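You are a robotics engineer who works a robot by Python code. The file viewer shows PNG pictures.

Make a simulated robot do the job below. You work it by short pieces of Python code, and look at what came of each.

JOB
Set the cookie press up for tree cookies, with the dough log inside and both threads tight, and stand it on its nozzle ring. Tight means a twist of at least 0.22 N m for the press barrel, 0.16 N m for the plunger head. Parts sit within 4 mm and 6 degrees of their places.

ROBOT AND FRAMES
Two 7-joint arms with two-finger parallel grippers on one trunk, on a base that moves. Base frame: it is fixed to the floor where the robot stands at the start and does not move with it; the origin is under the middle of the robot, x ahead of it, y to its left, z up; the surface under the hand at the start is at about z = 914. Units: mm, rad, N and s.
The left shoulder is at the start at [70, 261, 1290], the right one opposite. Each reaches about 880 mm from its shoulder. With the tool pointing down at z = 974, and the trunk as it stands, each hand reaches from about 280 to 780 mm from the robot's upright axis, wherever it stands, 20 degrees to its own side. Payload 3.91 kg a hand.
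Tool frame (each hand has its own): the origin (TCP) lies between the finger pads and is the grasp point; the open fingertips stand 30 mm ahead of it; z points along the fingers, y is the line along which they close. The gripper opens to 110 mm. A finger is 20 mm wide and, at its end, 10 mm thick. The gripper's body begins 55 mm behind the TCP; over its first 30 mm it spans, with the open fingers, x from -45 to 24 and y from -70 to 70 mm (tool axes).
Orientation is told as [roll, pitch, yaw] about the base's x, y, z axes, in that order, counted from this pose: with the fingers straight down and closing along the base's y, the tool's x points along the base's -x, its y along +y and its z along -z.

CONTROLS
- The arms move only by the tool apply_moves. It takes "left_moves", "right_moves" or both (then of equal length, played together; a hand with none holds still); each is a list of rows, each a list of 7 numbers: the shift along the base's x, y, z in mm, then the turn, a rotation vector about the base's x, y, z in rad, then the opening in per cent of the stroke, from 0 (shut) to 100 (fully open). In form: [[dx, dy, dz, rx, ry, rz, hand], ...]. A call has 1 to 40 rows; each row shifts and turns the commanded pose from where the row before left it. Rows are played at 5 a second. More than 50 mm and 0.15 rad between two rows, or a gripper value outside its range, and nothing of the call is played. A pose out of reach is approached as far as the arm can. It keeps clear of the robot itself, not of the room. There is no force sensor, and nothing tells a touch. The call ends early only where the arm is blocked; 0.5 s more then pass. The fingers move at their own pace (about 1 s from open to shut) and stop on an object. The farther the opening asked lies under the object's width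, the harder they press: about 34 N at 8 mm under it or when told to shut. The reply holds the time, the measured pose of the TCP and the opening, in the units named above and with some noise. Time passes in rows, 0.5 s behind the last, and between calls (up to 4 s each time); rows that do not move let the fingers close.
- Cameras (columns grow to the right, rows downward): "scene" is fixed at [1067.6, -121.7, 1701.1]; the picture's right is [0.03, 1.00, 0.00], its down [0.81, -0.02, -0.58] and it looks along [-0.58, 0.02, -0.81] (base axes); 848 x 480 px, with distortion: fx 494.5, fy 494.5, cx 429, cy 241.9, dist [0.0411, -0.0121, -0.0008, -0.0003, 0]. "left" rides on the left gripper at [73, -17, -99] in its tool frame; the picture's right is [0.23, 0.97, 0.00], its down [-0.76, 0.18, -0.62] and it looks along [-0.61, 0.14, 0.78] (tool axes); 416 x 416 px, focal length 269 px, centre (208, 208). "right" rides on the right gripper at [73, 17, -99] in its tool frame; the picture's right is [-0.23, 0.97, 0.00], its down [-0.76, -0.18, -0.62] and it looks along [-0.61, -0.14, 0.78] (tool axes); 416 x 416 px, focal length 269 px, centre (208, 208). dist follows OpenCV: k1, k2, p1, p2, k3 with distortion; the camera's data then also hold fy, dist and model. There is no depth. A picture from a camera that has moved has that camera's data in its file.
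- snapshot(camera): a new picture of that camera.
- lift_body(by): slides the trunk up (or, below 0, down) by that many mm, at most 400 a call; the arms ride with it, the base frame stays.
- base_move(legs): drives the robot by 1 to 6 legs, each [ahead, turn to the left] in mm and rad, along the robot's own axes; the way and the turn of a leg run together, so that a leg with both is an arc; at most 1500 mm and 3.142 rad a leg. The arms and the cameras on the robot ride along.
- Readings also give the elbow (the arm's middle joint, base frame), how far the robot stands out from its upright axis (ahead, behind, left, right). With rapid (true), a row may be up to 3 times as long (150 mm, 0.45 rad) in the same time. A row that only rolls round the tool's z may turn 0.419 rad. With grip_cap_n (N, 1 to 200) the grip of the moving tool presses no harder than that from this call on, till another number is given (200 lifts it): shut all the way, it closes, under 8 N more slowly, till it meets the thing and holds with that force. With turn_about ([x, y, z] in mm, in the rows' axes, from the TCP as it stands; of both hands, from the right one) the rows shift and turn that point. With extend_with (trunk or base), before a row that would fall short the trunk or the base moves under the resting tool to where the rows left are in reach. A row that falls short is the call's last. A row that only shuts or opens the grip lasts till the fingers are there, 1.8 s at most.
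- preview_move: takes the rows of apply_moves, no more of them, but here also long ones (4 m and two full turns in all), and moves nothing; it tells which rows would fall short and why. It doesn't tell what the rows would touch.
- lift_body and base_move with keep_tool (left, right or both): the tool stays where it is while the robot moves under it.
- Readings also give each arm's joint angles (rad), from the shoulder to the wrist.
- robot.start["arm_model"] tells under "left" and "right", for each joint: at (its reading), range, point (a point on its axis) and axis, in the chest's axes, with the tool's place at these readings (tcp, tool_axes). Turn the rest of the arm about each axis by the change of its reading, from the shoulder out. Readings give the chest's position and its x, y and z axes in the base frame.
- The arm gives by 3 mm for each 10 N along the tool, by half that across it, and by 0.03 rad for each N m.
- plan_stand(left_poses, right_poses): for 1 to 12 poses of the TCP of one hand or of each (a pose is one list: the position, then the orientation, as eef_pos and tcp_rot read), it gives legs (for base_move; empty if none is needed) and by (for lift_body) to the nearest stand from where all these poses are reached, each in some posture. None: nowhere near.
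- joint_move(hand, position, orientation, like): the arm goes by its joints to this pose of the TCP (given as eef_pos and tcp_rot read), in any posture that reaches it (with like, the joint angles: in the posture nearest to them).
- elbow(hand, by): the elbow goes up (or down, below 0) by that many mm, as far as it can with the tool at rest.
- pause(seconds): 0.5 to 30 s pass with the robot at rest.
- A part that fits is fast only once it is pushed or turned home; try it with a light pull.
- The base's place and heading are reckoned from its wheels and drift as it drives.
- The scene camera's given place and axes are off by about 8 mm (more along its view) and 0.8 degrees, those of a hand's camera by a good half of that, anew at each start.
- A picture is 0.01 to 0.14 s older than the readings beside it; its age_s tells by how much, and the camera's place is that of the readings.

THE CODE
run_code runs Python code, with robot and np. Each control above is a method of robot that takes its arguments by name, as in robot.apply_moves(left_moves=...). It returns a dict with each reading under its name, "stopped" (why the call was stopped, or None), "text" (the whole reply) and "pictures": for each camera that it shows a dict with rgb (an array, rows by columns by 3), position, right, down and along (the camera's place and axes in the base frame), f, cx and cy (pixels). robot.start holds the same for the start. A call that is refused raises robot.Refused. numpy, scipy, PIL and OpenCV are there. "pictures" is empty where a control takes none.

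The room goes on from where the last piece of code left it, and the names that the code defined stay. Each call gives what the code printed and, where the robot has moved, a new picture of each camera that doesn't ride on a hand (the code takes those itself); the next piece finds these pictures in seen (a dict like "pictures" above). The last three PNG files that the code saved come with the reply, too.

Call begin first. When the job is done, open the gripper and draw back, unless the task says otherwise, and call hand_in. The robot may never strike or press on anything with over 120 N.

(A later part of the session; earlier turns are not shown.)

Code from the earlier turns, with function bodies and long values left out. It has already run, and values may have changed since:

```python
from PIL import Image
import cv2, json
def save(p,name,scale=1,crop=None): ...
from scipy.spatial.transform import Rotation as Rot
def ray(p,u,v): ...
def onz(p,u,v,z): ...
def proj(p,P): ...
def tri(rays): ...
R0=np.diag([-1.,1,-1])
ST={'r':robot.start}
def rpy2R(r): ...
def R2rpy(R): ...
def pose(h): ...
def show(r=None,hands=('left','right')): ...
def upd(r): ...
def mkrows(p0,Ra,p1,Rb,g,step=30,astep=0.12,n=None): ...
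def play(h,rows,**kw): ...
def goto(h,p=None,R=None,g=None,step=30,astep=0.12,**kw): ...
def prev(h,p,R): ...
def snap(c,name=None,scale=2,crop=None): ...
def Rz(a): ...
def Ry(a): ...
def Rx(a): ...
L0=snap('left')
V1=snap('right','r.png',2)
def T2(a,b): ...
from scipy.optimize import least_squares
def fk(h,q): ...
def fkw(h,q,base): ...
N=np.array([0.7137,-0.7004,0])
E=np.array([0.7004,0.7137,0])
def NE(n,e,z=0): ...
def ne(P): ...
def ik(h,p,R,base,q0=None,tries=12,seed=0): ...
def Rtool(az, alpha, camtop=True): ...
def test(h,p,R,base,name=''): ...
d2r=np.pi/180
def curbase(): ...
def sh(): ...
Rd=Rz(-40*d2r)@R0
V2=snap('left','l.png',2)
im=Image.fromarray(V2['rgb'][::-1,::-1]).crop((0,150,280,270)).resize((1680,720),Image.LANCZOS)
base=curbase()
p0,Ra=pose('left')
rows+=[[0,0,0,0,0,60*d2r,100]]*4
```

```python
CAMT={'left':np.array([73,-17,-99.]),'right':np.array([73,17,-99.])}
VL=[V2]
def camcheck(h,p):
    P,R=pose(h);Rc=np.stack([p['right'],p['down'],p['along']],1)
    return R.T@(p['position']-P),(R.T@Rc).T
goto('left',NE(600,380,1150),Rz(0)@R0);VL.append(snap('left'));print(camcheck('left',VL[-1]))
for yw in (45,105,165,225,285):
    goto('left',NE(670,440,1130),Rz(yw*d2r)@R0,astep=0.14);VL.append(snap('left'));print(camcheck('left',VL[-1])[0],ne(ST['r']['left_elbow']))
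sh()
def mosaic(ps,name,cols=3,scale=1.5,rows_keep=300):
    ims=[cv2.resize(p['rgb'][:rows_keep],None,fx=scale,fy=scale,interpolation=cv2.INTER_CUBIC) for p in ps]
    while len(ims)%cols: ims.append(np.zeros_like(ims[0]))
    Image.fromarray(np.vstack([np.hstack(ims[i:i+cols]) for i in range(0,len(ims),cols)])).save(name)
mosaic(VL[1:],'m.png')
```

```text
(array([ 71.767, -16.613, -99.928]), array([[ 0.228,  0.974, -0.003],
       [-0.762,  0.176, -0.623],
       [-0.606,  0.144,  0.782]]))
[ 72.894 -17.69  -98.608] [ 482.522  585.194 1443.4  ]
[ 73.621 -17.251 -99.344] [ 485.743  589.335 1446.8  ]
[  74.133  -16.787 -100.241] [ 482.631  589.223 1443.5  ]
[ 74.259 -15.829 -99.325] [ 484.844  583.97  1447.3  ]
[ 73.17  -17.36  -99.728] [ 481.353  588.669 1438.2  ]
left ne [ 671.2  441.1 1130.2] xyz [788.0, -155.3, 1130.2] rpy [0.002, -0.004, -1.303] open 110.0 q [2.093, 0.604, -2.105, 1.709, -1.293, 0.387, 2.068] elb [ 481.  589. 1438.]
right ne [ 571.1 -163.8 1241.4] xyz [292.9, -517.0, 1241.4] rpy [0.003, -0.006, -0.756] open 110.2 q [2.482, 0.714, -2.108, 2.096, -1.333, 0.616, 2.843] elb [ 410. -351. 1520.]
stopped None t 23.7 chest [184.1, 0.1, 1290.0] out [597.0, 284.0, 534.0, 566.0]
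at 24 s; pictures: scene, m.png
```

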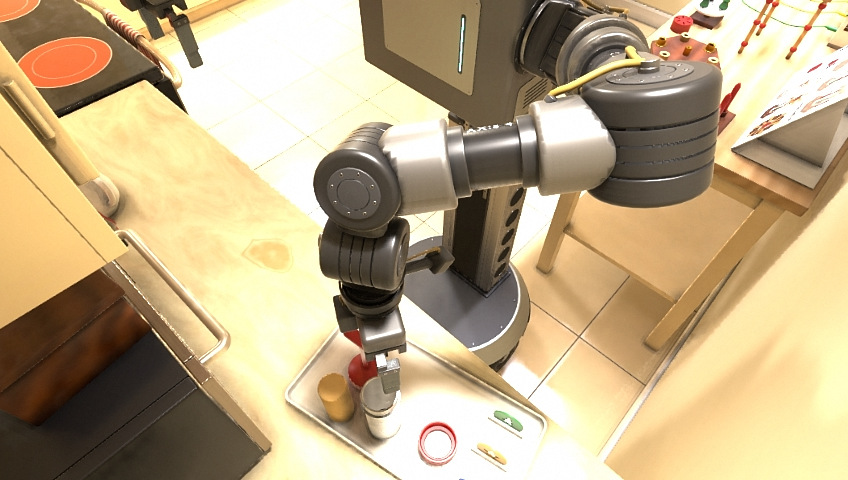

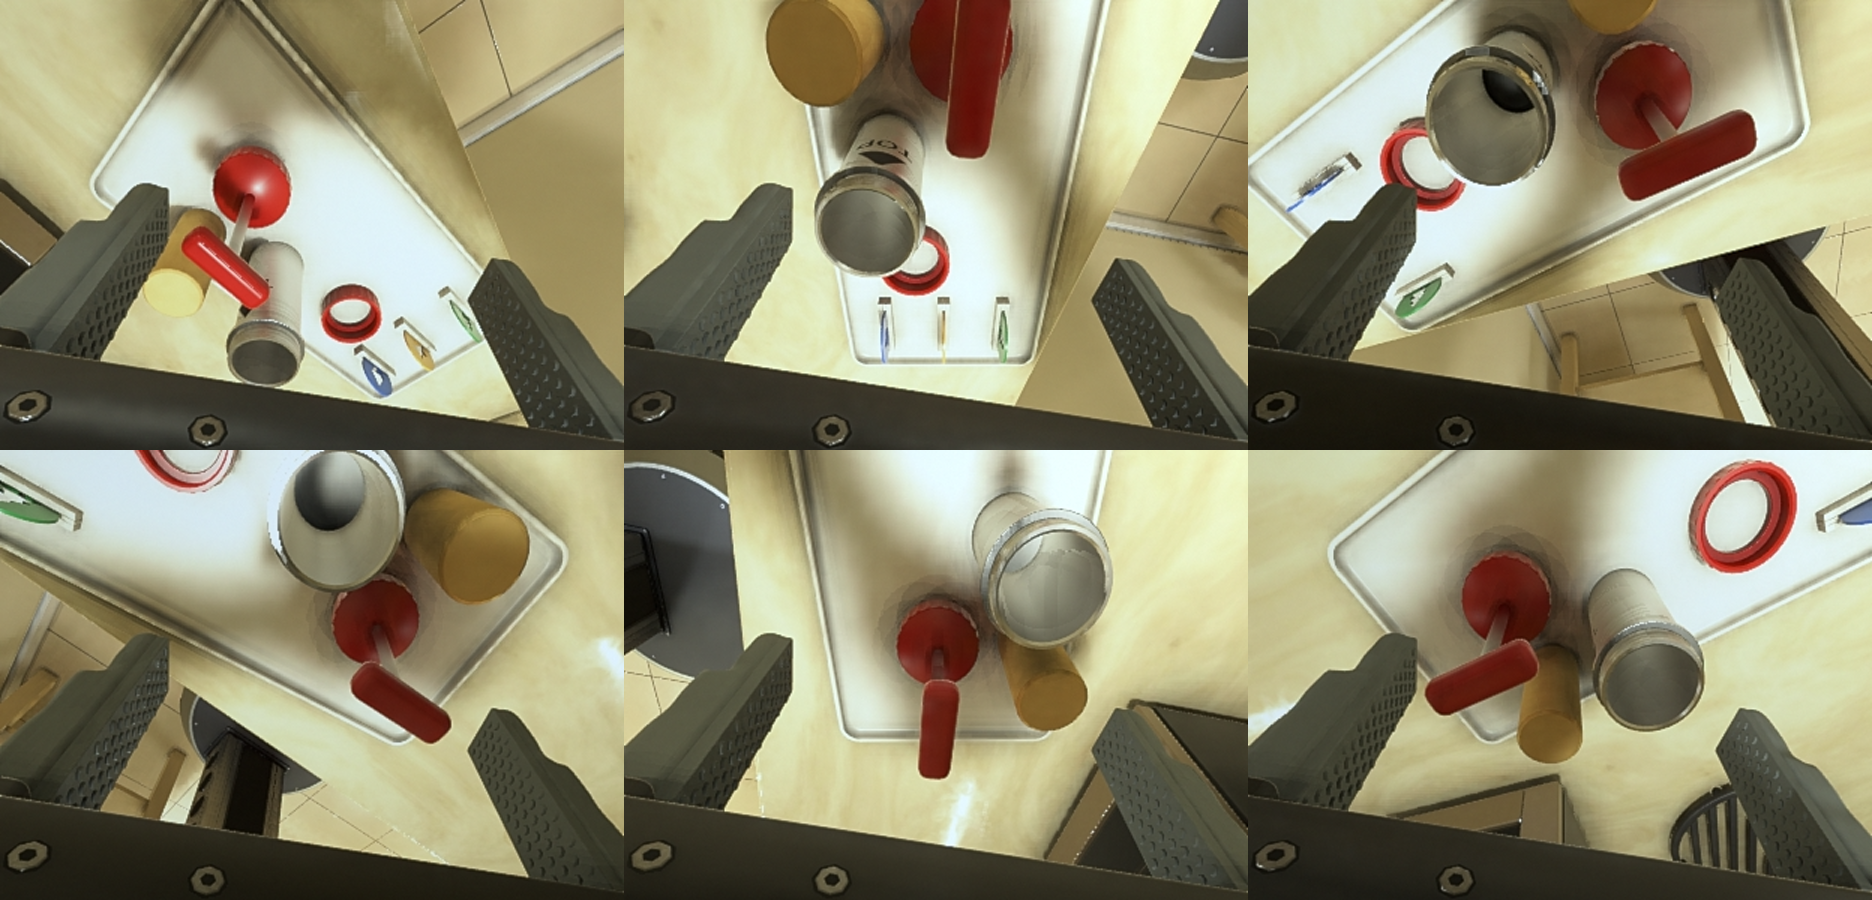

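```python
obs={'barrel':{1:(265,361),2:(246,232),3:(242,125),4:(335,70),5:(426,138),6:(405,238)},
'dough':{1:(170,292),2:(194,50),4:(483,105),5:(430,249),6:(302,285)},
'ring':{1:(351,320),2:(293,262),3:(174,168),6:(497,67)},
'handle':{1:(226,268),3:(440,155),4:(401,253),5:(314,279),6:(233,227)}}
for k,o in obs.items():
    X,e=tri([ray(VL[i],u/1.5-0.17,v/1.5-0.17) for i,(u,v) in o.items()]);print(k,X,np.round(ne(X),1),np.round(e,1))
def corr(p,c):
    # c: camera-frame shift (3) and rotation (3)
    Rc=np.stack([p['right'],p['down'],p['along']],1)
    U,_,Vt=np.linalg.svd(Rc);Rc=U@Vt
    q=dict(p);q['position']=np.array(p['position'])+Rc@c[:3];Rn=Rc@Rot.from_rotvec(c[3:6]).as_matrix()
    q['right'],q['down'],q['along']=Rn.T;return q
keys=list(obs)
def f(x):
    res=[]
    for j,k in enumerate(keys):
        for i,(u,v) in obs[k].items():
            res+=list(proj(corr(VL[i],x[:6]),x[6+3*j:9+3*j])[0]-[u/1.5-0.17,v/1.5-0.17])
    return np.r_[res,x[:3]/3,x[3:6]/0.006]
x0=np.r_[np.zeros(6),np.concatenate([tri([ray(VL[i],u/1.5,v/1.5) for i,(u,v) in obs[k].items()])[0] for k in keys])]
so=least_squares(f,x0);print(so.x[:6],so.x[6:].reshape(-1,3),np.round(so.fun,1))
CAL={'left':so.x[:6].copy(),'right':np.zeros(6)}
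```

```text
barrel [ 836.123 -158.968 1039.042] [ 708.1  472.2 1039. ] [ 8.8  9.2 10.1  7.1  7.9  7.9]
dough [ 816.104 -233.235 1005.73 ] [ 745.8  405.1 1005.7] [ 5.5 11.8  8.2  8.   5.6]
ring [868.649 -69.551 923.416] [668.7 558.8 923.4] [7.1 8.9 9.6 8.7]
handle [ 757.59  -193.518 1048.581] [ 676.2  392.5 1048.6] [ 8.1 10.7  6.2  6.2  6.5]
[-6.172  6.26   4.787 -0.    -0.007 -0.001] [[ 831.616 -159.123 1054.734]
 [ 810.996 -228.173 1023.486]
 [ 865.84   -78.484  944.084]
 [ 756.988 -189.64  1062.726]] [-1.6  0.  -0.8 -0.  -1.2  2.2  2.7 -0.1  0.1 -0.3 -0.2 -2.4  1.4 -0.4 -1.3  0.5  1.2  0.2 -1.7 -0.   0.2 -0.2 -0.4 -1.7 -1.5  1.3  1.1  0.5  0.6  0.2  0.3
 -0.  -1.   0.2  1.5 -0.6 -0.8  1.3  0.1 -0.8 -2.1  2.1  1.6 -0.  -1.2 -0.2]
at 24 s; pictures: none, as the robot has not moved
```

```python
def visit(h,lst,store):
    for P,R in lst:
        t=prev(h,P,R)
        if 'every row' not in t: print('skip',ne(P),t[:150]);continue
        goto(h,P,R,astep=0.14);robot_r=upd(robot.pause(seconds=0.5));v=snap(h);v['tcp']=pose(h);store.append(v)
        print(np.round(ne(pose(h)[0])),'elb',np.round(ne(ST['r'][h+'_elbow'])),np.round(camcheck(h,v)[0],1))
def tilt(n,e): return Rot.from_rotvec((N*n+E*e)*d2r).as_matrix()
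visit('left',[(NE(640,500,1125),Rz(290*d2r)@R0),
 (NE(690,520,1120),Rz(240*d2r)@R0),
 (NE(640,540,1115),tilt(20,0)@Rz(200*d2r)@R0),
 (NE(660,520,1200),tilt(10,0)@Rz(160*d2r)@R0),
 (NE(640,480,1120),tilt(15,-15)@Rz(120*d2r)@R0),
 (NE(660,330,1130),tilt(20,0)@Rz(60*d2r)@R0)],VL)
mosaic(VL[7:],'m.png')
```

```text
[ 639.  500. 1126.] elb [ 445.  639. 1432.] [ 73.5 -15.9 -98.4]
[ 690.  521. 1120.] elb [ 470.  611. 1436.] [ 73.2 -15.9 -99. ]
[ 640.  538. 1115.] elb [ 473.  581. 1469.] [ 74.3 -16.8 -98.3]
[ 659.  521. 1200.] elb [ 443.  576. 1519.] [ 74.4 -15.8 -99.9]
[ 640.  480. 1120.] elb [ 462.  586. 1478.] [ 73.9 -18.4 -99.6]
[ 660.  328. 1130.] elb [ 519.  406. 1491.] [ 73.3 -18.  -98. ]
at 37 s; pictures: scene, m.png
```

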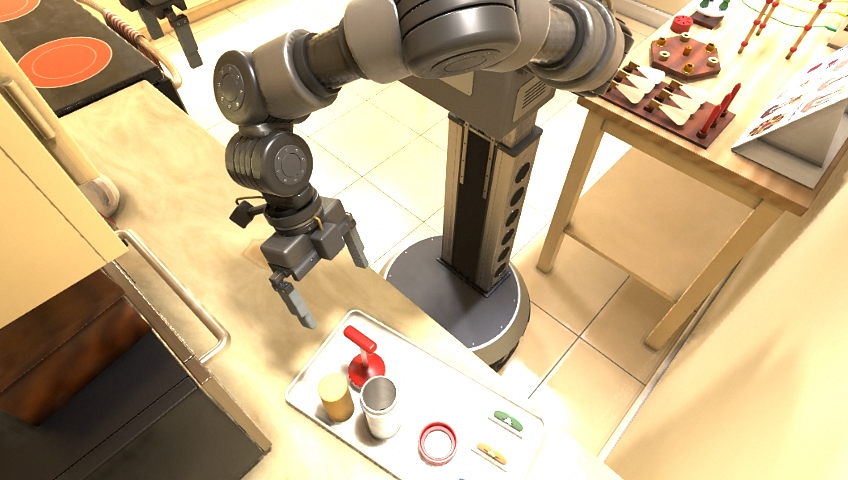

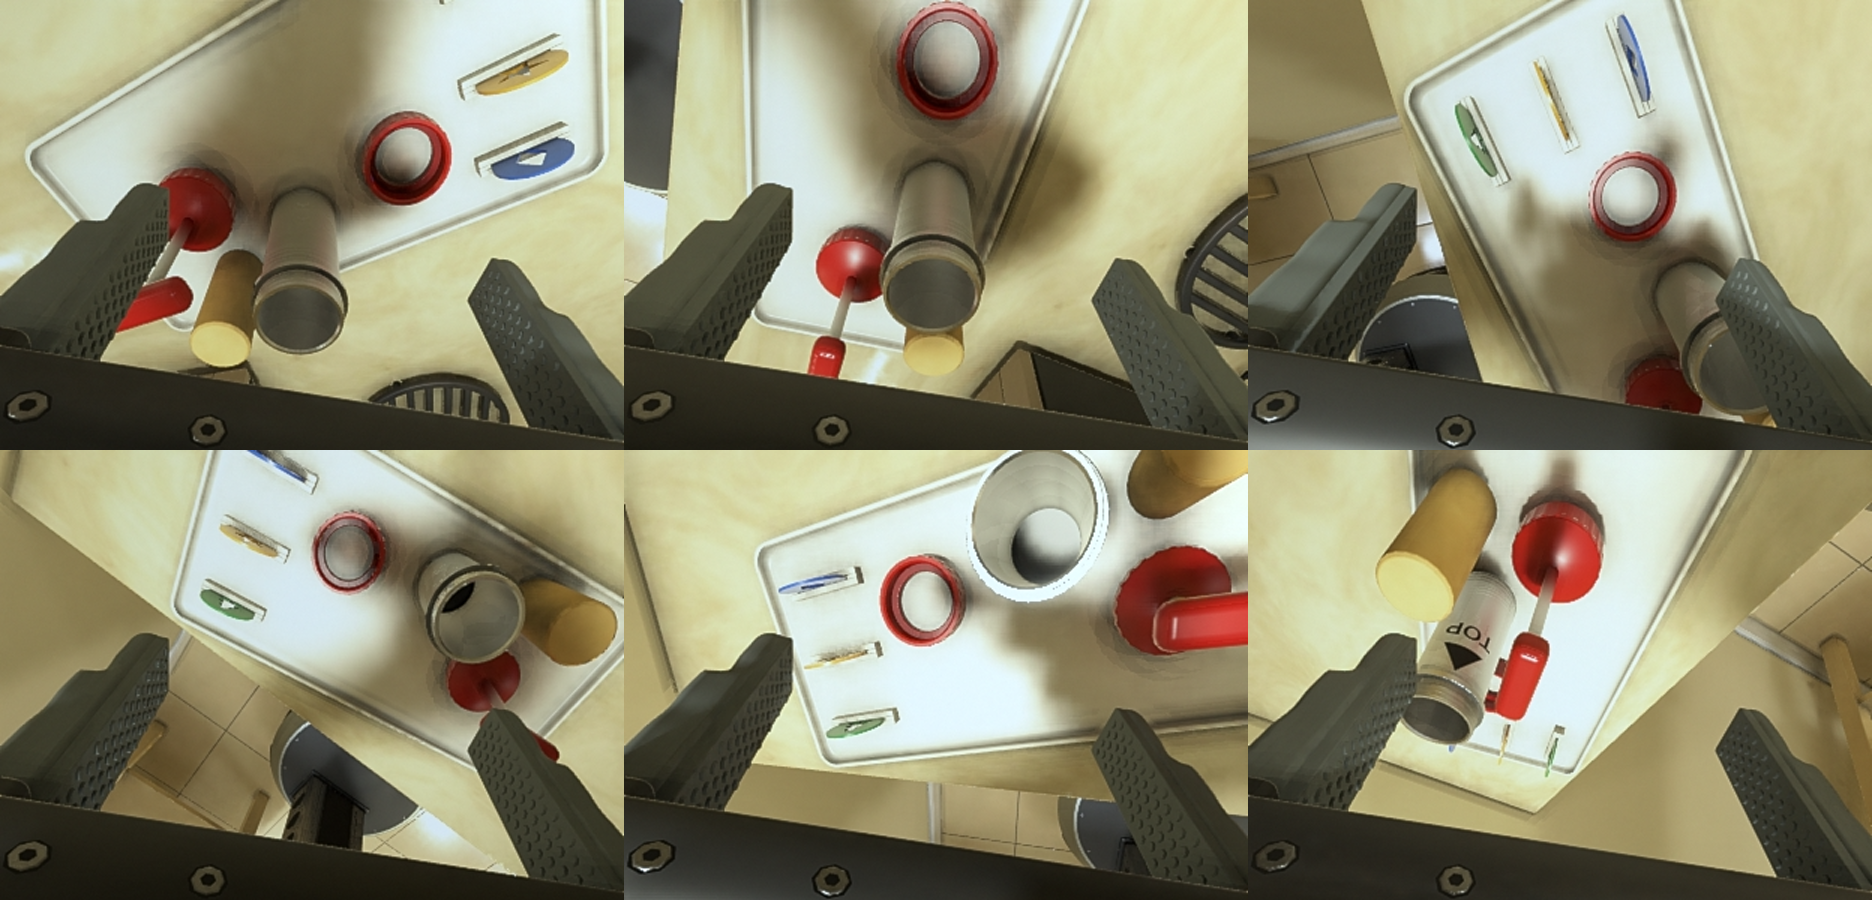

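```python
obs['barrel'].update({7:(302,319),8:(308,295),10:(482,166),11:(410,70),12:(190,268)})
obs['dough'].update({7:(221,344),8:(310,354),10:(581,179),12:(166,131)})
obs['ring'].update({7:(407,161),8:(323,60),9:(384,197),10:(348,102),11:(295,151),0:(580*.75,434*.75)})
obs['handle'].update({12:(276,224)})
so=least_squares(f,so.x,loss='soft_l1');print(so.x[:6],so.x[6:].reshape(-1,3),np.round(so.fun,1))
CAL['left']=so.x[:6].copy()
def circ(c,r,n=72,axis=None):
    t=np.linspace(0,2*np.pi,n,endpoint=False)
    P=np.stack([np.cos(t)*r,np.sin(t)*r,0*t],1)
    if axis is not None:
        a=np.array(axis,float);a/=np.linalg.norm(a);u=np.cross(a,[0,0,1.]) if abs(a[2])<0.9 else np.cross(a,[1.,0,0]);u/=np.linalg.norm(u);w=np.cross(a,u)
        P=np.outer(np.cos(t)*r,u)+np.outer(np.sin(t)*r,w)
    return P+np.array(c)
def overlay(p,curves,cal=None,scale=4,crop=None,pts=None):
    q=corr(p,cal) if cal is not None else p
    im=cv2.resize(p['rgb'],None,fx=scale,fy=scale,interpolation=cv2.INTER_CUBIC)
    cols=[(0,255,0),(0,255,255),(255,0,255),(0,100,255),(255,255,0)]
    for i,C in enumerate(curves):
        for u,v in (proj(q,C)+0.5)*scale-0.5:
            if abs(u)<1e4 and abs(v)<1e4: cv2.circle(im,(int(round(u)),int(round(v))),1,cols[i%5],-1)
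    if pts is not None:
        for u,v in (np.array(pts)+0.5)*scale-0.5: cv2.circle(im,(int(round(u)),int(round(v))),1,(255,255,0),-1)
    if crop is not None:
        x0,y0,x1,y1=[int(c*scale) for c in crop];H,W=im.shape[:2]
        im=cv2.copyMakeBorder(im,2000,2000,2000,2000,cv2.BORDER_CONSTANT)[y0+2000:y1+2000,x0+2000:x1+2000]
    return im
def around(p,cal,P,hw):
    u,v=np.round(proj(corr(p,cal),P)[0]);return (u-hw,v-hw,u+hw,v+hw)
def grid(ims,name,cols=3):
    ims=list(ims)
    while len(ims)%cols: ims.append(np.zeros_like(ims[0]))
    Image.fromarray(np.vstack([np.hstack(ims[i:i+cols]) for i in range(0,len(ims),cols)])).save(name)
G={k:so.x[6+3*j:9+3*j].copy() for j,k in enumerate(keys)}
cv=[circ(G['ring'],29),circ(G['ring'],25)]
grid([overlay(VL[i],cv,CAL['left'],6,around(VL[i],CAL['left'],G['ring'],45)) for i in (0,1,6,7,8,11)],'m.png')
cv=[circ(G['barrel'],24),circ(G['barrel'],22.5)]
grid([overlay(VL[i],cv,CAL['left'],4.5,around(VL[i],CAL['left'],G['barrel'],60)) for i in (1,2,3,7,8,12)],'m2.png')
```

```text
[-7.328 -0.071 10.405 -0.001 -0.004  0.005] [[ 832.602 -159.448 1043.512]
 [ 811.594 -230.166 1011.378]
 [ 866.551  -77.761  934.15 ]
 [ 756.063 -190.473 1050.712]] [-1.3 -0.3 -1.1  0.3 -1.3  2.2  3.2 -0.1  0.6  0.1 -0.  -2.  -2.3 -0.8  0.3 -1.4 -2.1  0.8  3.6  0.  -1.5  0.8  0.8 -0.9 -2.6  0.   1.8 -0.4 -1.3  0.2  0.1
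  0.5 -0.5 -0.8  0.6 -1.3  0.1  0.6  0.5  1.6 -0.3 -1.5 -1.7  2.3  0.5  1.9 -0.1  0.7  0.4 -0.2  0.2  0.4  0.8 -0.4 -0.5 -0.   2.4  0.3  1.3 -1.   0.6 -1.9
 -0.5 -0.4  1.8 -0.7 -0.7  1.5 -0.1 -0.7 -0.8  1.9 -2.4 -0.   3.5 -0.1 -0.7  0.8]
at 37 s; pictures: m.png, m2.png
```

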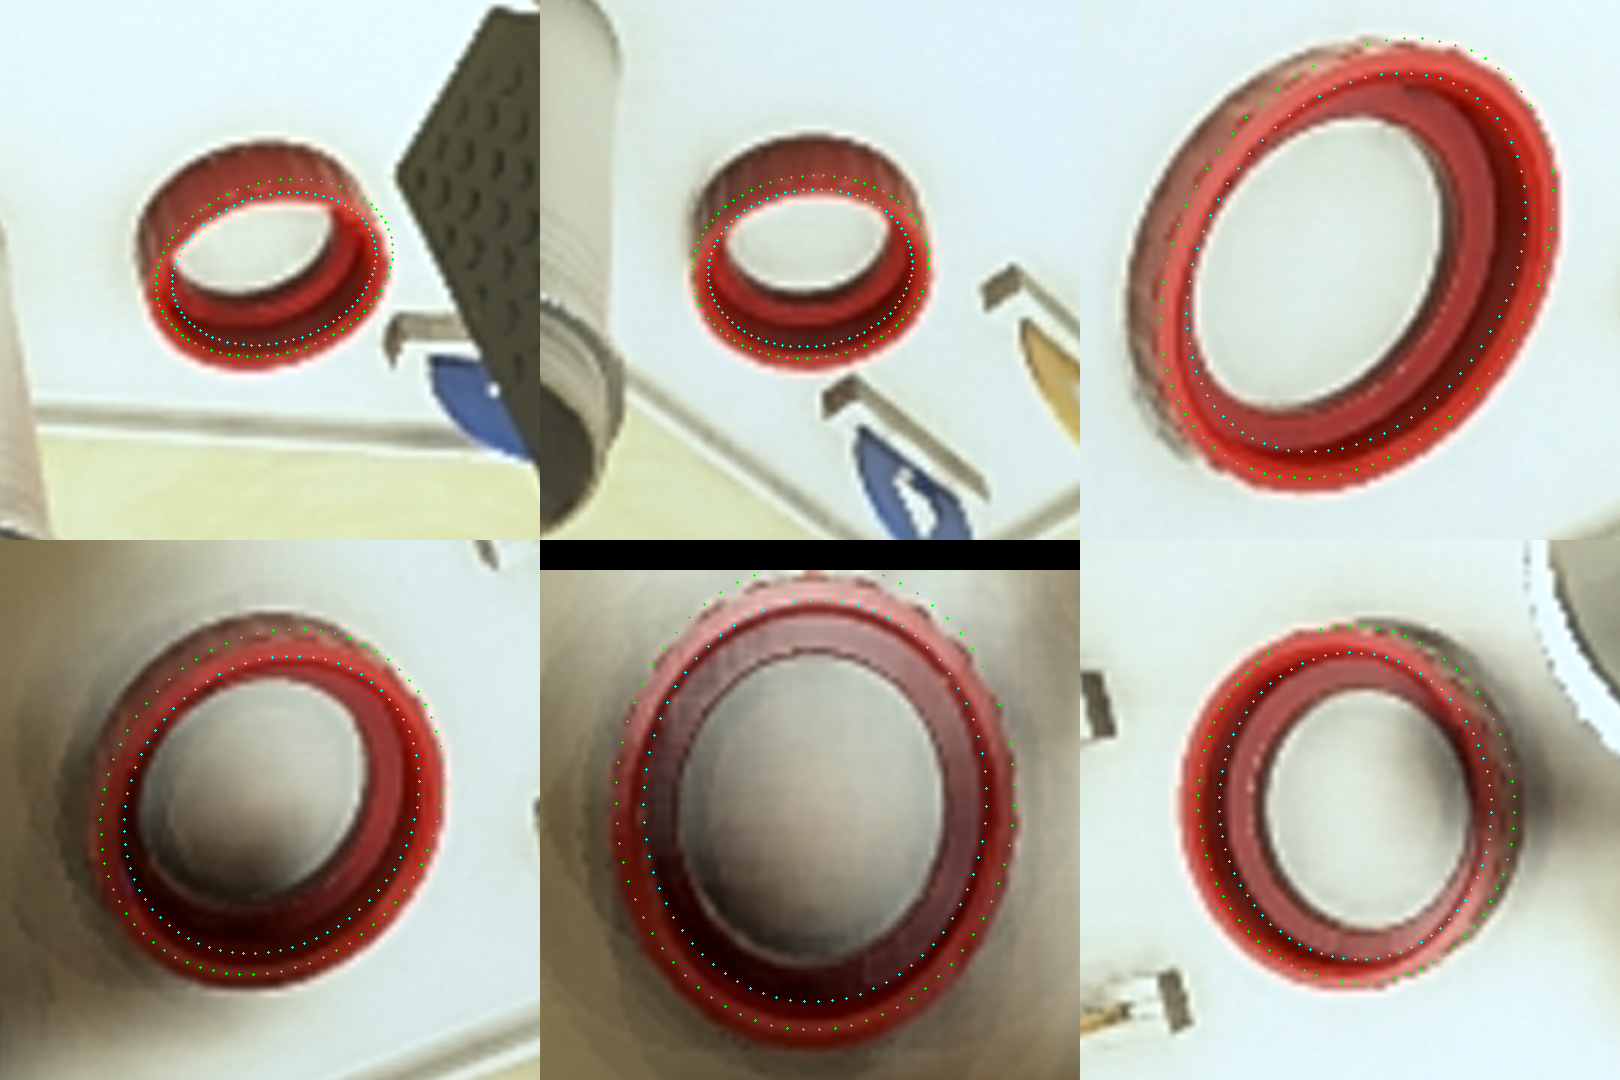

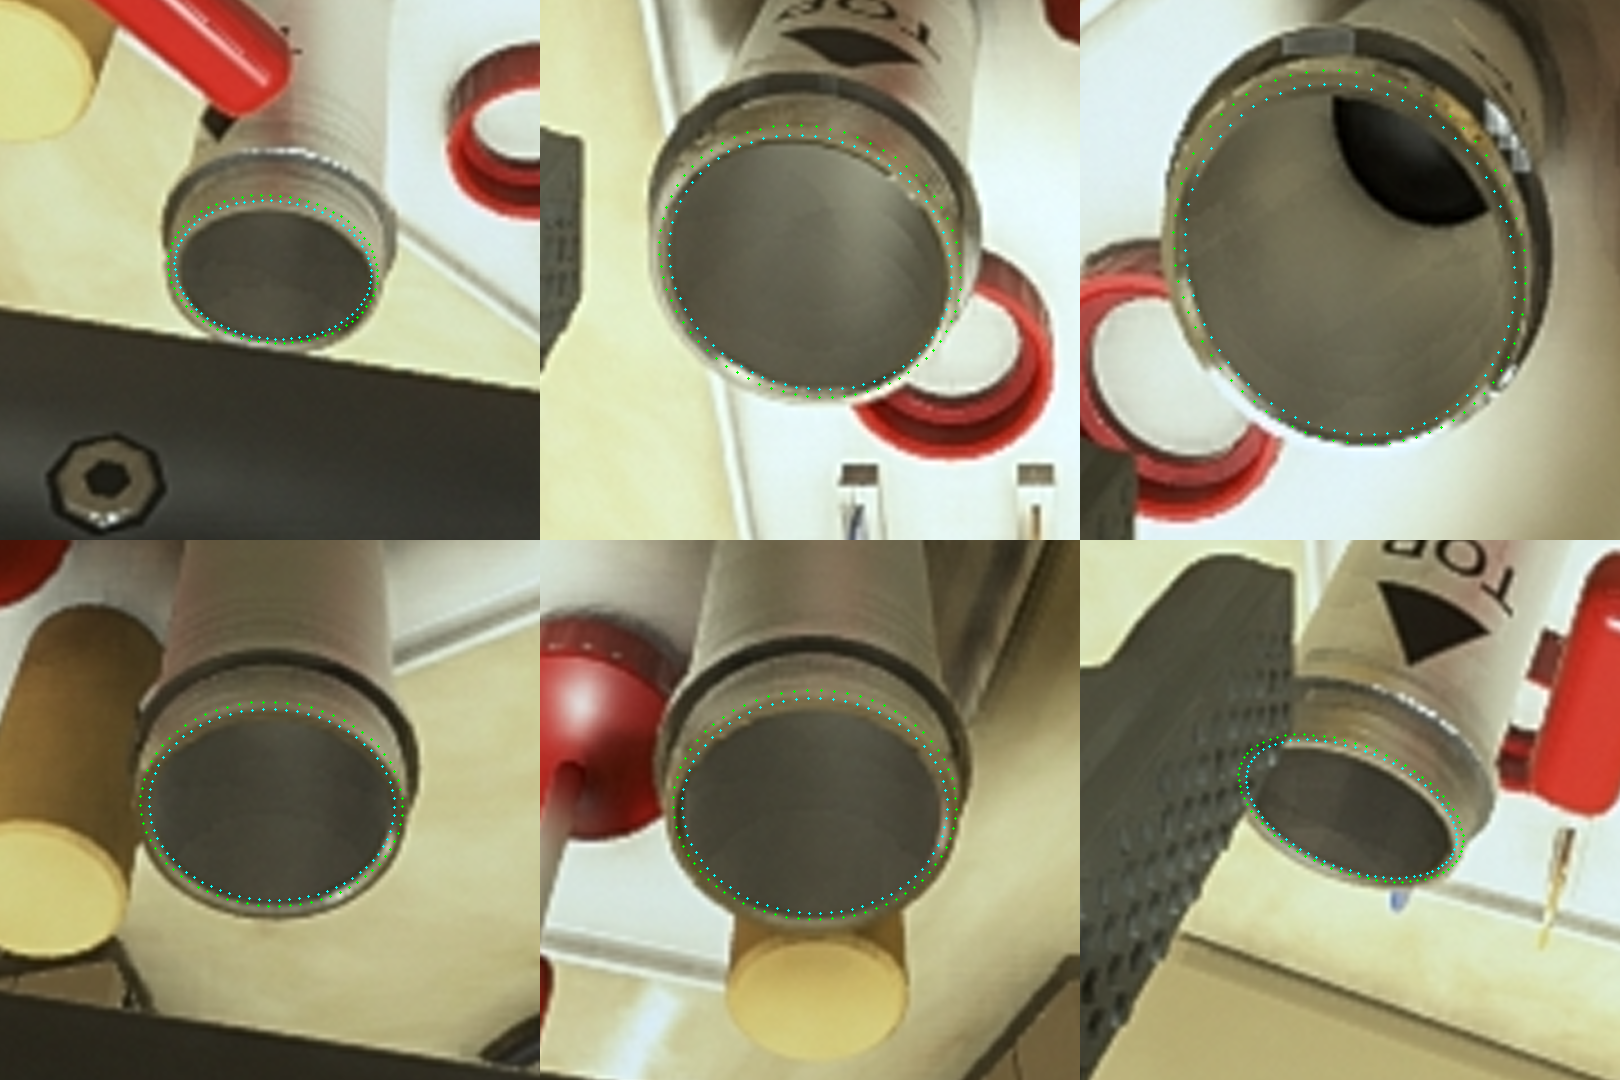

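```python
from scipy.ndimage import map_coordinates,gaussian_filter
ML=np.zeros((416,416),np.uint8)
for poly in ([(0,200),(52,145),(70,145),(90,120),(114,123),(114,162),(68,240),(0,232)],[(0,229),(416,293),(416,416),(0,416)],[(311,200),(328,170),(342,172),(365,203),(378,208),(416,265),(416,293),(352,285)]):
    cv2.fillPoly(ML,[np.array(poly)],1)
ML=cv2.dilate(ML,np.ones((9,9),np.uint8))
def chan(p,kind):
    a=p['rgb'].astype(float)
    if kind=='G': return a[...,1]
    if kind=='B': return a[...,2]
    if kind=='L': return a.mean(2)
    if kind=='R': return a[...,0]
def find_edges(img,uv,nrm,sign,rng=3,minstep=8):
    s=np.arange(-rng-1,rng+1.01,0.25)
    U=uv[:,None,:]+s[None,:,None]*nrm[:,None,:]
    prof=map_coordinates(img,[U[...,1],U[...,0]],order=3,mode='nearest')
    g=(prof[:,4:]-prof[:,:-4]);g=np.abs(g) if sign==0 else g*sign;ss=s[2:-2]
    k=g.argmax(1);ok=(k>0)&(k<len(ss)-1)&(g.max(1)>minstep);k=np.clip(k,1,len(ss)-2);i=np.arange(len(k))
    a,b,c=g[i,k-1],g[i,k],g[i,k+1];den=a-2*b+c;off=np.where(np.abs(den)>1e-9,0.5*(a-c)/np.where(den==0,1,den),0)
    return uv+(ss[k]+0.25*np.clip(off,-1,1))[:,None]*nrm,ok
def hitcyl(o,P,c,r,z0,z1):
    # is the way from P to the camera o blocked by upright cylinder
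    zs=np.linspace(z0,z1,14);t=(zs[None,:]-P[:,2:3])/(o[2]-P[:,2:3])
    Q=P[:,None,:2]+t[...,None]*(o[:2]-P[:,None,:2])
    return ((np.linalg.norm(Q-np.array(c)[:2],axis=2)<r)&(t>0.01)&(t<1)).any(1)
par=dict(rx=866.5,ry=-77.8,rz1=936,z0=917,Ro=30,Ri=20,Rin=25,zf=920,bx=832.6,by=-159.4,bz=1044.5,Bi=22.3,dx=811.6,dy=-230.2,dz=1011.4,Dr=20,cx=756,cy=-190.5,cz=945,Cr=31)
TT=np.linspace(0,2*np.pi,60,endpoint=False)
def C(x,y,z,r,t): return np.stack([x+r*np.cos(t),y+r*np.sin(t),z+0*t],1)
feats={ # name:(x,y,z,r,side,chan,sign,own)
'rtop':('rx','ry','rz1','Ro',+1,'G',1,'r'),'rbot':('rx','ry','z0','Ro',-1,'G',1,'r'),
'rhole':('rx','ry','z0','Ri',+1,'G',-1,'rin'),'rtin':('rx','ry','rz1','Rin',-1,'G',-1,'rin2'),
'btop':('bx','by','bz','Bi',0,'L',1,'b'),'dtop':('dx','dy','dz','Dr',+1,'B',1,'d'),
'ctop':('cx','cy','cz','Cr',+1,'G',1,'c')}
def collect(views,cal,dv,par,rng):
    out=[]
    for i,v in enumerate(views):
        q=corr(v,cal+dv[i]);o=q['position']
        for nm,(kx,ky,kz,kr,side,ch,sg,own) in feats.items():
            P=C(par[kx],par[ky],par[kz],par[kr],TT);nr=np.stack([np.cos(TT),np.sin(TT)],1)
            d=P-o;d/=np.linalg.norm(d,axis=1)[:,None]
            ok=(nr*d[:,:2]).sum(1)*side>0.08 if side else np.ones(len(P),bool)
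            if own!='b': ok&=~hitcyl(o,P,(par['bx'],par['by']),31,917,1046)
            if own!='d': ok&=~hitcyl(o,P,(par['dx'],par['dy']),23,917,1012)
            if own in('c','d'): ok&=~hitcyl(o,P,(756,-190),40,1040,1062)&~hitcyl(o,P,(756,-190),7,947,1050)
            if own=='rin':
                Q=P+(o-P)*((par['rz1']-P[:,2])/(o[2]-P[:,2]))[:,None];ok&=np.linalg.norm(Q[:,:2]-[par['rx'],par['ry']],axis=1)<par['Rin']-2
            if own=='rin2':
                Q=P+(o-P)*((par['z0']+2-P[:,2])/(o[2]-P[:,2]))[:,None];ok&=np.linalg.norm(Q[:,:2]-[par['rx'],par['ry']],axis=1)<par['Ri']-1.5
            uv=proj(q,P);tg=proj(q,C(par[kx],par[ky],par[kz],par[kr],TT+0.01))-uv;nrm=np.stack([tg[:,1],-tg[:,0]],1);nrm/=np.linalg.norm(nrm,axis=1)[:,None]
            nrm*=np.sign(((uv-proj(q,[par[kx],par[ky],par[kz]]))*nrm).sum(1))[:,None]
            ok&=(uv>5).all(1)&(uv<410).all(1);ui=np.clip(uv,0,415).astype(int);ok&=ML[ui[:,1],ui[:,0]]==0
            if ok.sum()<3: continue
            e,ok2=find_edges(chan(v,ch),uv[ok],nrm[ok],sg,rng)
            if ok2.sum(): out.append((i,nm,TT[ok][ok2],e[ok2],nrm[ok][ok2]))
    return out
pk=[k for k in par if k!='zf']
dv=np.zeros((len(VL),6));cal=CAL['left'].copy()
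for it,rng in enumerate((4,3,2,1.5)):
    data=collect(VL,cal,dv,par,rng)
    def fe(x):
        c=x[:6];pr=dict(par);pr.update(zip(pk,x[6:6+len(pk)]));d=x[6+len(pk):].reshape(-1,6);qs=[corr(v,c+d[i]) for i,v in enumerate(VL)];res=[]
        for i,nm,t,e,nrm in data:
            kx,ky,kz,kr=feats[nm][:4];res.append(((proj(qs[i],C(pr[kx],pr[ky],pr[kz],pr[kr],t))-e)*nrm).sum(1)/0.6)
        return np.r_[np.concatenate(res),(d/[.4,.4,.4,.001,.001,.001]).ravel(),c[:3]/6,c[3:]/0.008]
    so=least_squares(fe,np.r_[cal,[par[k] for k in pk],dv.ravel()],loss='cauchy',f_scale=1.5,x_scale='jac',max_nfev=12)
    cal=so.x[:6];par.update(zip(pk,so.x[6:6+len(pk)]));dv=so.x[6+len(pk):].reshape(-1,6)
    print(cal,np.median(np.abs(so.fun))*0.6,len(so.fun))
print({k:round(float(v),1) for k,v in par.items()});print(dv*[1,1,1,1000,1000,1000])
CAL['left']=cal.copy()
def toolpts(v,pts):
    P,R=v['tcp'];return P+np.array(pts,float)@R.T
v=VL[9]
fing=[np.linspace([x,y,30],[x,y,-20],25) for x in(10,-10) for y in (55,-55)]+[np.linspace([-10,y,30],[10,y,30],10) for y in (55,-55)]
Image.fromarray(overlay(v,[toolpts(v,np.concatenate(fing))],cal,4,(0,100,416,300))).save('m.png')
```

```text
[-6.958 -0.283  9.699  0.    -0.004  0.003] 0.23161036086976655 1655
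[-6.582  2.404  4.581 -0.    -0.003 -0.004] 0.22462623104287197 1708
[-6.573  1.83   5.415  0.    -0.002 -0.005] 0.21322631463171562 1664
[-6.597  1.158  5.918  0.    -0.002 -0.005] 0.2020311452944775 1635
{'rx': 866.2, 'ry': -77.2, 'rz1': 940.0, 'z0': 918.4, 'Ro': 29.2, 'Ri': 20.8, 'Rin': 26.9, 'zf': 920.0, 'bx': 833.2, 'by': -159.0, 'bz': 1048.9, 'Bi': 23.5, 'dx': 812.6, 'dy': -229.1, 'dz': 1015.9, 'Dr': 20.9, 'cx': 757.2, 'cy': -190.3, 'cz': 945.9, 'Cr': 29.4}
[[  0.169  -0.266   0.221   0.429   0.173   0.984]
 [ -0.3    -0.276   0.184   0.089  -2.583   5.136]
 [  0.128   1.552  -0.437  -0.099   0.882  -0.681]
 [ -3.426   1.153   0.059  -0.037  10.228   0.066]
 [  0.062  -0.152  -0.243  -0.27   -0.544  -0.082]
 [  0.008   0.105  -0.045  -0.273  -0.041   0.161]
 [  1.416  -0.214   2.091  -0.4    -0.325  -2.283]
 [ -0.473   7.825   7.002  34.44    0.554   9.862]
 [  0.057  -1.243   0.648   0.555   0.007   0.068]
 [  0.041  -0.657   2.73    0.356  -0.058  -0.391]
 [  4.142   1.95    0.066   0.411 -10.825 -15.117]
 [ -0.024   0.846  -0.484  -0.041   3.736   0.092]
 [ -0.112   0.388  -0.381  -2.327  -0.363   0.085]]
at 37 s; pictures: m.png
```

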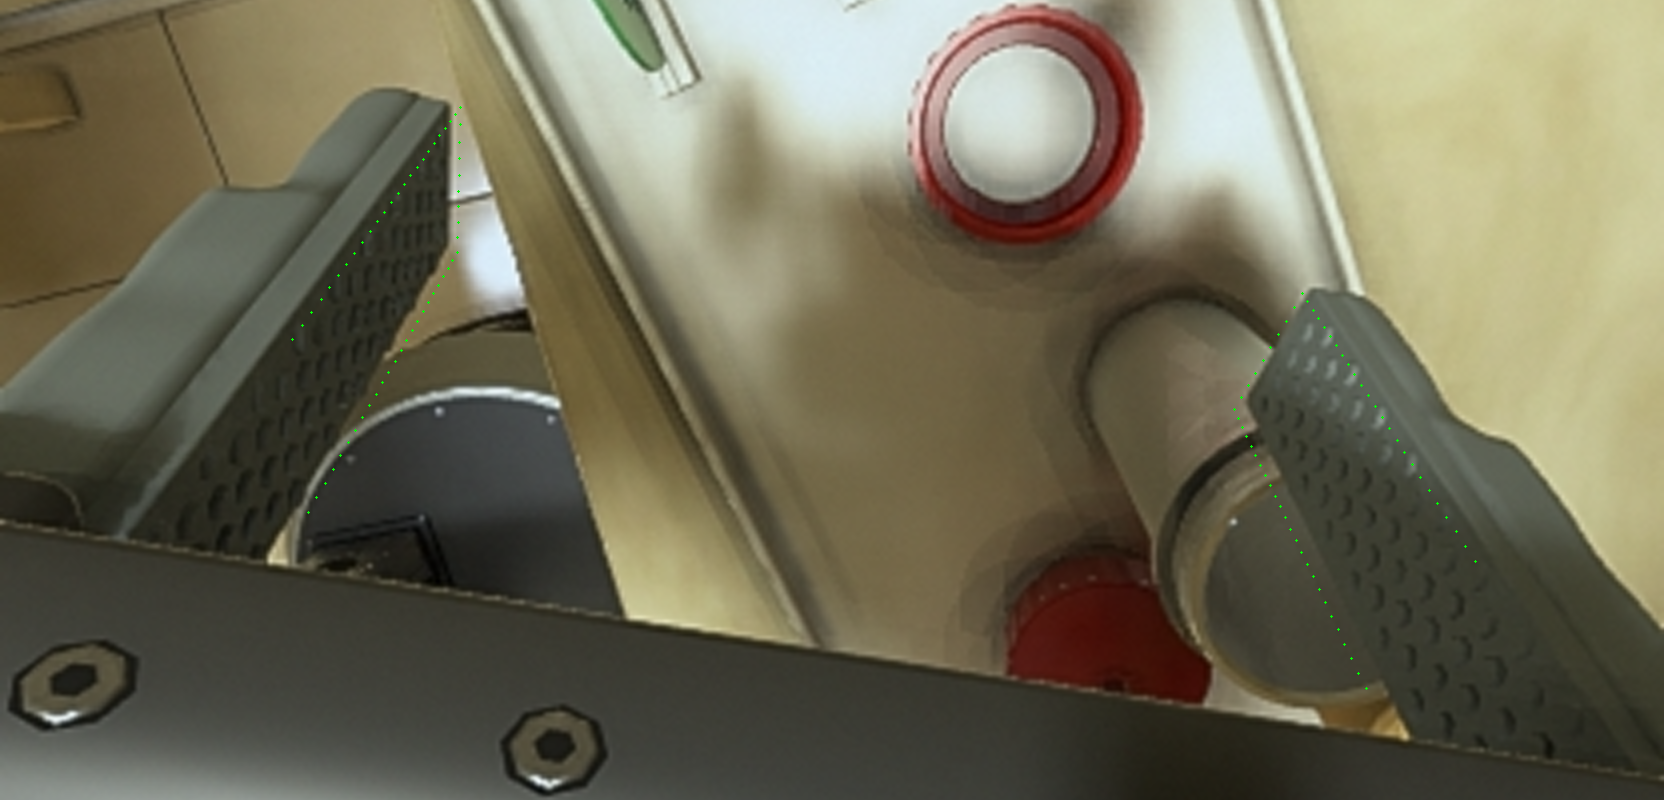

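```python
CAMR={}
for h,sg in(('left',1),('right',-1)):
    Rs=[]
    p=(L0 if h=='left' else V1)
al=np.array([-0.6062,0.1415,0.7826]);rt=np.array([0.2286,0.9735,0.0])
def nomR(h):
    s_=1 if h=='left' else -1
    a=np.array([-73,17*s_,99-3.0]);a=np.array([-0.6064,0.1415*s_,0.7825]);a/=np.linalg.norm(a)
    r=np.cross([0,0,1.],a)*-1;r/=np.linalg.norm(r);r*=np.sign(r[1]);d=np.cross(a,r);return np.stack([r,d,a],1)
print(nomR('left').T,np.mean([camcheck2 for camcheck2 in [(v['tcp'][1].T@np.stack([v['right'],v['down'],v['along']],1)).T for v in VL[7:]]],0))
def toolcam(h,v=None):
    R=nomR(h);return dict(position=CAMT[h].copy(),right=R[:,0],down=R[:,1],along=R[:,2],f=268.9,cx=208.,cy=208.,rgb=None if v is None else v['rgb'])
avg=np.mean([v['rgb'].astype(float) for v in VL],0)
def fingerlines(w=10,tip=30,ho=55):
    L=[]
    for y in(ho,-ho):
        L.append(np.linspace([-w,y,tip-4],[-w,y,-8],14));L.append(np.linspace([-w+2,y,tip],[w-3,y,tip],8))
    return L
def fingerdata(h,avg,cal,ho=55,rng=5):
    q=corr(toolcam(h),cal);out=[]
    for Ln in fingerlines(ho=ho):
        uv=proj(q,Ln);t=uv[-1]-uv[0];n=np.array([t[1],-t[0]])/np.linalg.norm(t)
        inward=proj(q,Ln.mean(0)*[1,0.8,1])[0]-uv.mean(0);n*=np.sign(n@inward);nr=np.tile(n,(len(uv),1))
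        e,ok=find_edges(avg.mean(2),uv,nr,1,rng,3);out.append((e,nr,ok))
    return out
FD=fingerdata('left',avg,cal);print([o[2].sum() for o in FD])
def rob(r,k=1.5): return np.sign(r)*k*np.sqrt(np.log1p((r/k)**2))
dv=np.zeros((len(VL),6));cal=np.array([-7,0,9,0,-0.004,0.0]);fp=np.array([10,30,55.])
par.update(rz1=937,z0=917,bz=1045,dz=1012)
for it,rng in enumerate((4,3,2.5,2,1.5)):
    data=collect(VL,cal,dv,par,rng)
    def fe(x):
        c=x[:6];fp=x[6:9];pr=dict(par);pr.update(zip(pk,x[9:9+len(pk)]));d=x[9+len(pk):].reshape(-1,6);qs=[corr(v,c+d[i]) for i,v in enumerate(VL)];res=[]
        for i,nm,t,e,nrm in data:
            kx,ky,kz,kr=feats[nm][:4];res.append(((proj(qs[i],C(pr[kx],pr[ky],pr[kz],pr[kr],t))-e)*nrm).sum(1)/0.8)
        q=corr(toolcam('left'),c)
        for Ln,(e,nr,ok) in zip(fingerlines(*fp),FD): res.append(((proj(q,Ln)-e)*nr).sum(1)[ok]/0.4)
        return np.r_[rob(np.concatenate(res)),(d/[.4,.4,.4,.001,.001,.001]).ravel(),c[:3]/6,c[3:]/0.008,(fp-[10,30,55])/[.5,1,.3]]
    so=least_squares(fe,np.r_[cal,fp,[par[k] for k in pk],dv.ravel()],x_scale='jac',max_nfev=10)
    cal=so.x[:6];fp=so.x[6:9];par.update(zip(pk,so.x[9:9+len(pk)]));dv=so.x[9+len(pk):].reshape(-1,6)
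    print(cal*[1,1,1,1000,1000,1000],fp,np.median(np.abs(so.fun))*0.8,len(so.fun))
print({k:round(float(v),1) for k,v in par.items()});print(dv*[1,1,1,1000,1000,1000])
CAL['left']=cal.copy()
tc=toolcam('left');tc['rgb']=avg.astype(np.uint8)
Image.fromarray(overlay(tc,[np.concatenate(fing)],cal,4,(0,100,416,300))).save('m.png')
P=par
cv=[circ([P['rx'],P['ry'],P['rz1']],P['Ro']),circ([P['rx'],P['ry'],P['rz1']],P['Rin']),circ([P['rx'],P['ry'],P['z0']],P['Ri']),circ([P['rx'],P['ry'],P['z0']],P['Ro'])]
grid([overlay(VL[i],cv,cal,6,around(VL[i],CAL['left'],G['ring'],45)) for i in (0,1,6,7,8,11)],'m2.png')
```

```text
[[ 0.227  0.974 -0.   ]
 [-0.762  0.178 -0.623]
 [-0.606  0.141  0.782]] [[ 0.227  0.974  0.001]
 [-0.762  0.178 -0.623]
 [-0.607  0.141  0.782]]
[np.int64(14), np.int64(8), np.int64(14), np.int64(8)]
[-6.031  0.716  7.395 -0.51  -5.497  0.079] [ 9.757 29.148 55.296] 0.25441495305108003 1764
[-6.053  0.982  7.212 -0.115 -5.449 -0.005] [ 9.821 28.897 55.304] 0.25923943830520974 1751
[-6.06   1.076  7.255  0.224 -5.465  0.03 ] [ 9.869 28.871 55.292] 0.2500329176496467 1746
[-6.013  1.016  7.177 -0.083 -5.696  0.161] [ 9.822 28.842 55.301] 0.23857903039534514 1691
[-6.027  0.925  7.122 -0.229 -5.588  0.337] [ 9.796 28.928 55.343] 0.2229129376796041 1624
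{'rx': 866.4, 'ry': -78.0, 'rz1': 939.2, 'z0': 918.0, 'Ro': 29.3, 'Ri': 20.8, 'Rin': 26.7, 'zf': 920.0, 'bx': 832.7, 'by': -159.7, 'bz': 1048.6, 'Bi': 23.5, 'dx': 811.6, 'dy': -229.4, 'dz': 1016.2, 'Dr': 20.8, 'cx': 756.8, 'cy': -190.4, 'cz': 945.8, 'Cr': 29.4}
[[ 0.319 -0.323  0.028  0.745  0.748  0.068]
 [-0.642 -0.489  0.128  0.224 -1.346  0.794]
 [-0.052  0.613 -0.759 -0.855  0.477 -0.694]
 [-0.912  0.651  0.981 -0.456  0.139 -0.088]
 [ 0.209 -0.163 -0.472  0.019 -0.502  0.535]
 [-0.224  0.203 -0.202 -0.616 -0.284  0.162]
 [ 0.26  -0.171  0.606 -0.68  -0.386 -0.924]
 [-0.245 -0.454  0.489  0.604 -0.016  0.879]
 [-0.052 -0.522  0.015  1.127 -0.093  0.293]
 [ 0.11  -0.29   0.152  0.35   0.381  0.093]
 [ 0.415  0.213 -0.045 -0.146 -0.667 -1.718]
 [ 0.848  0.253 -0.912  0.573  1.575  0.676]
 [-0.19   0.466 -0.208 -0.755 -0.301 -0.341]]
at 37 s; pictures: m.png, m2.png
```

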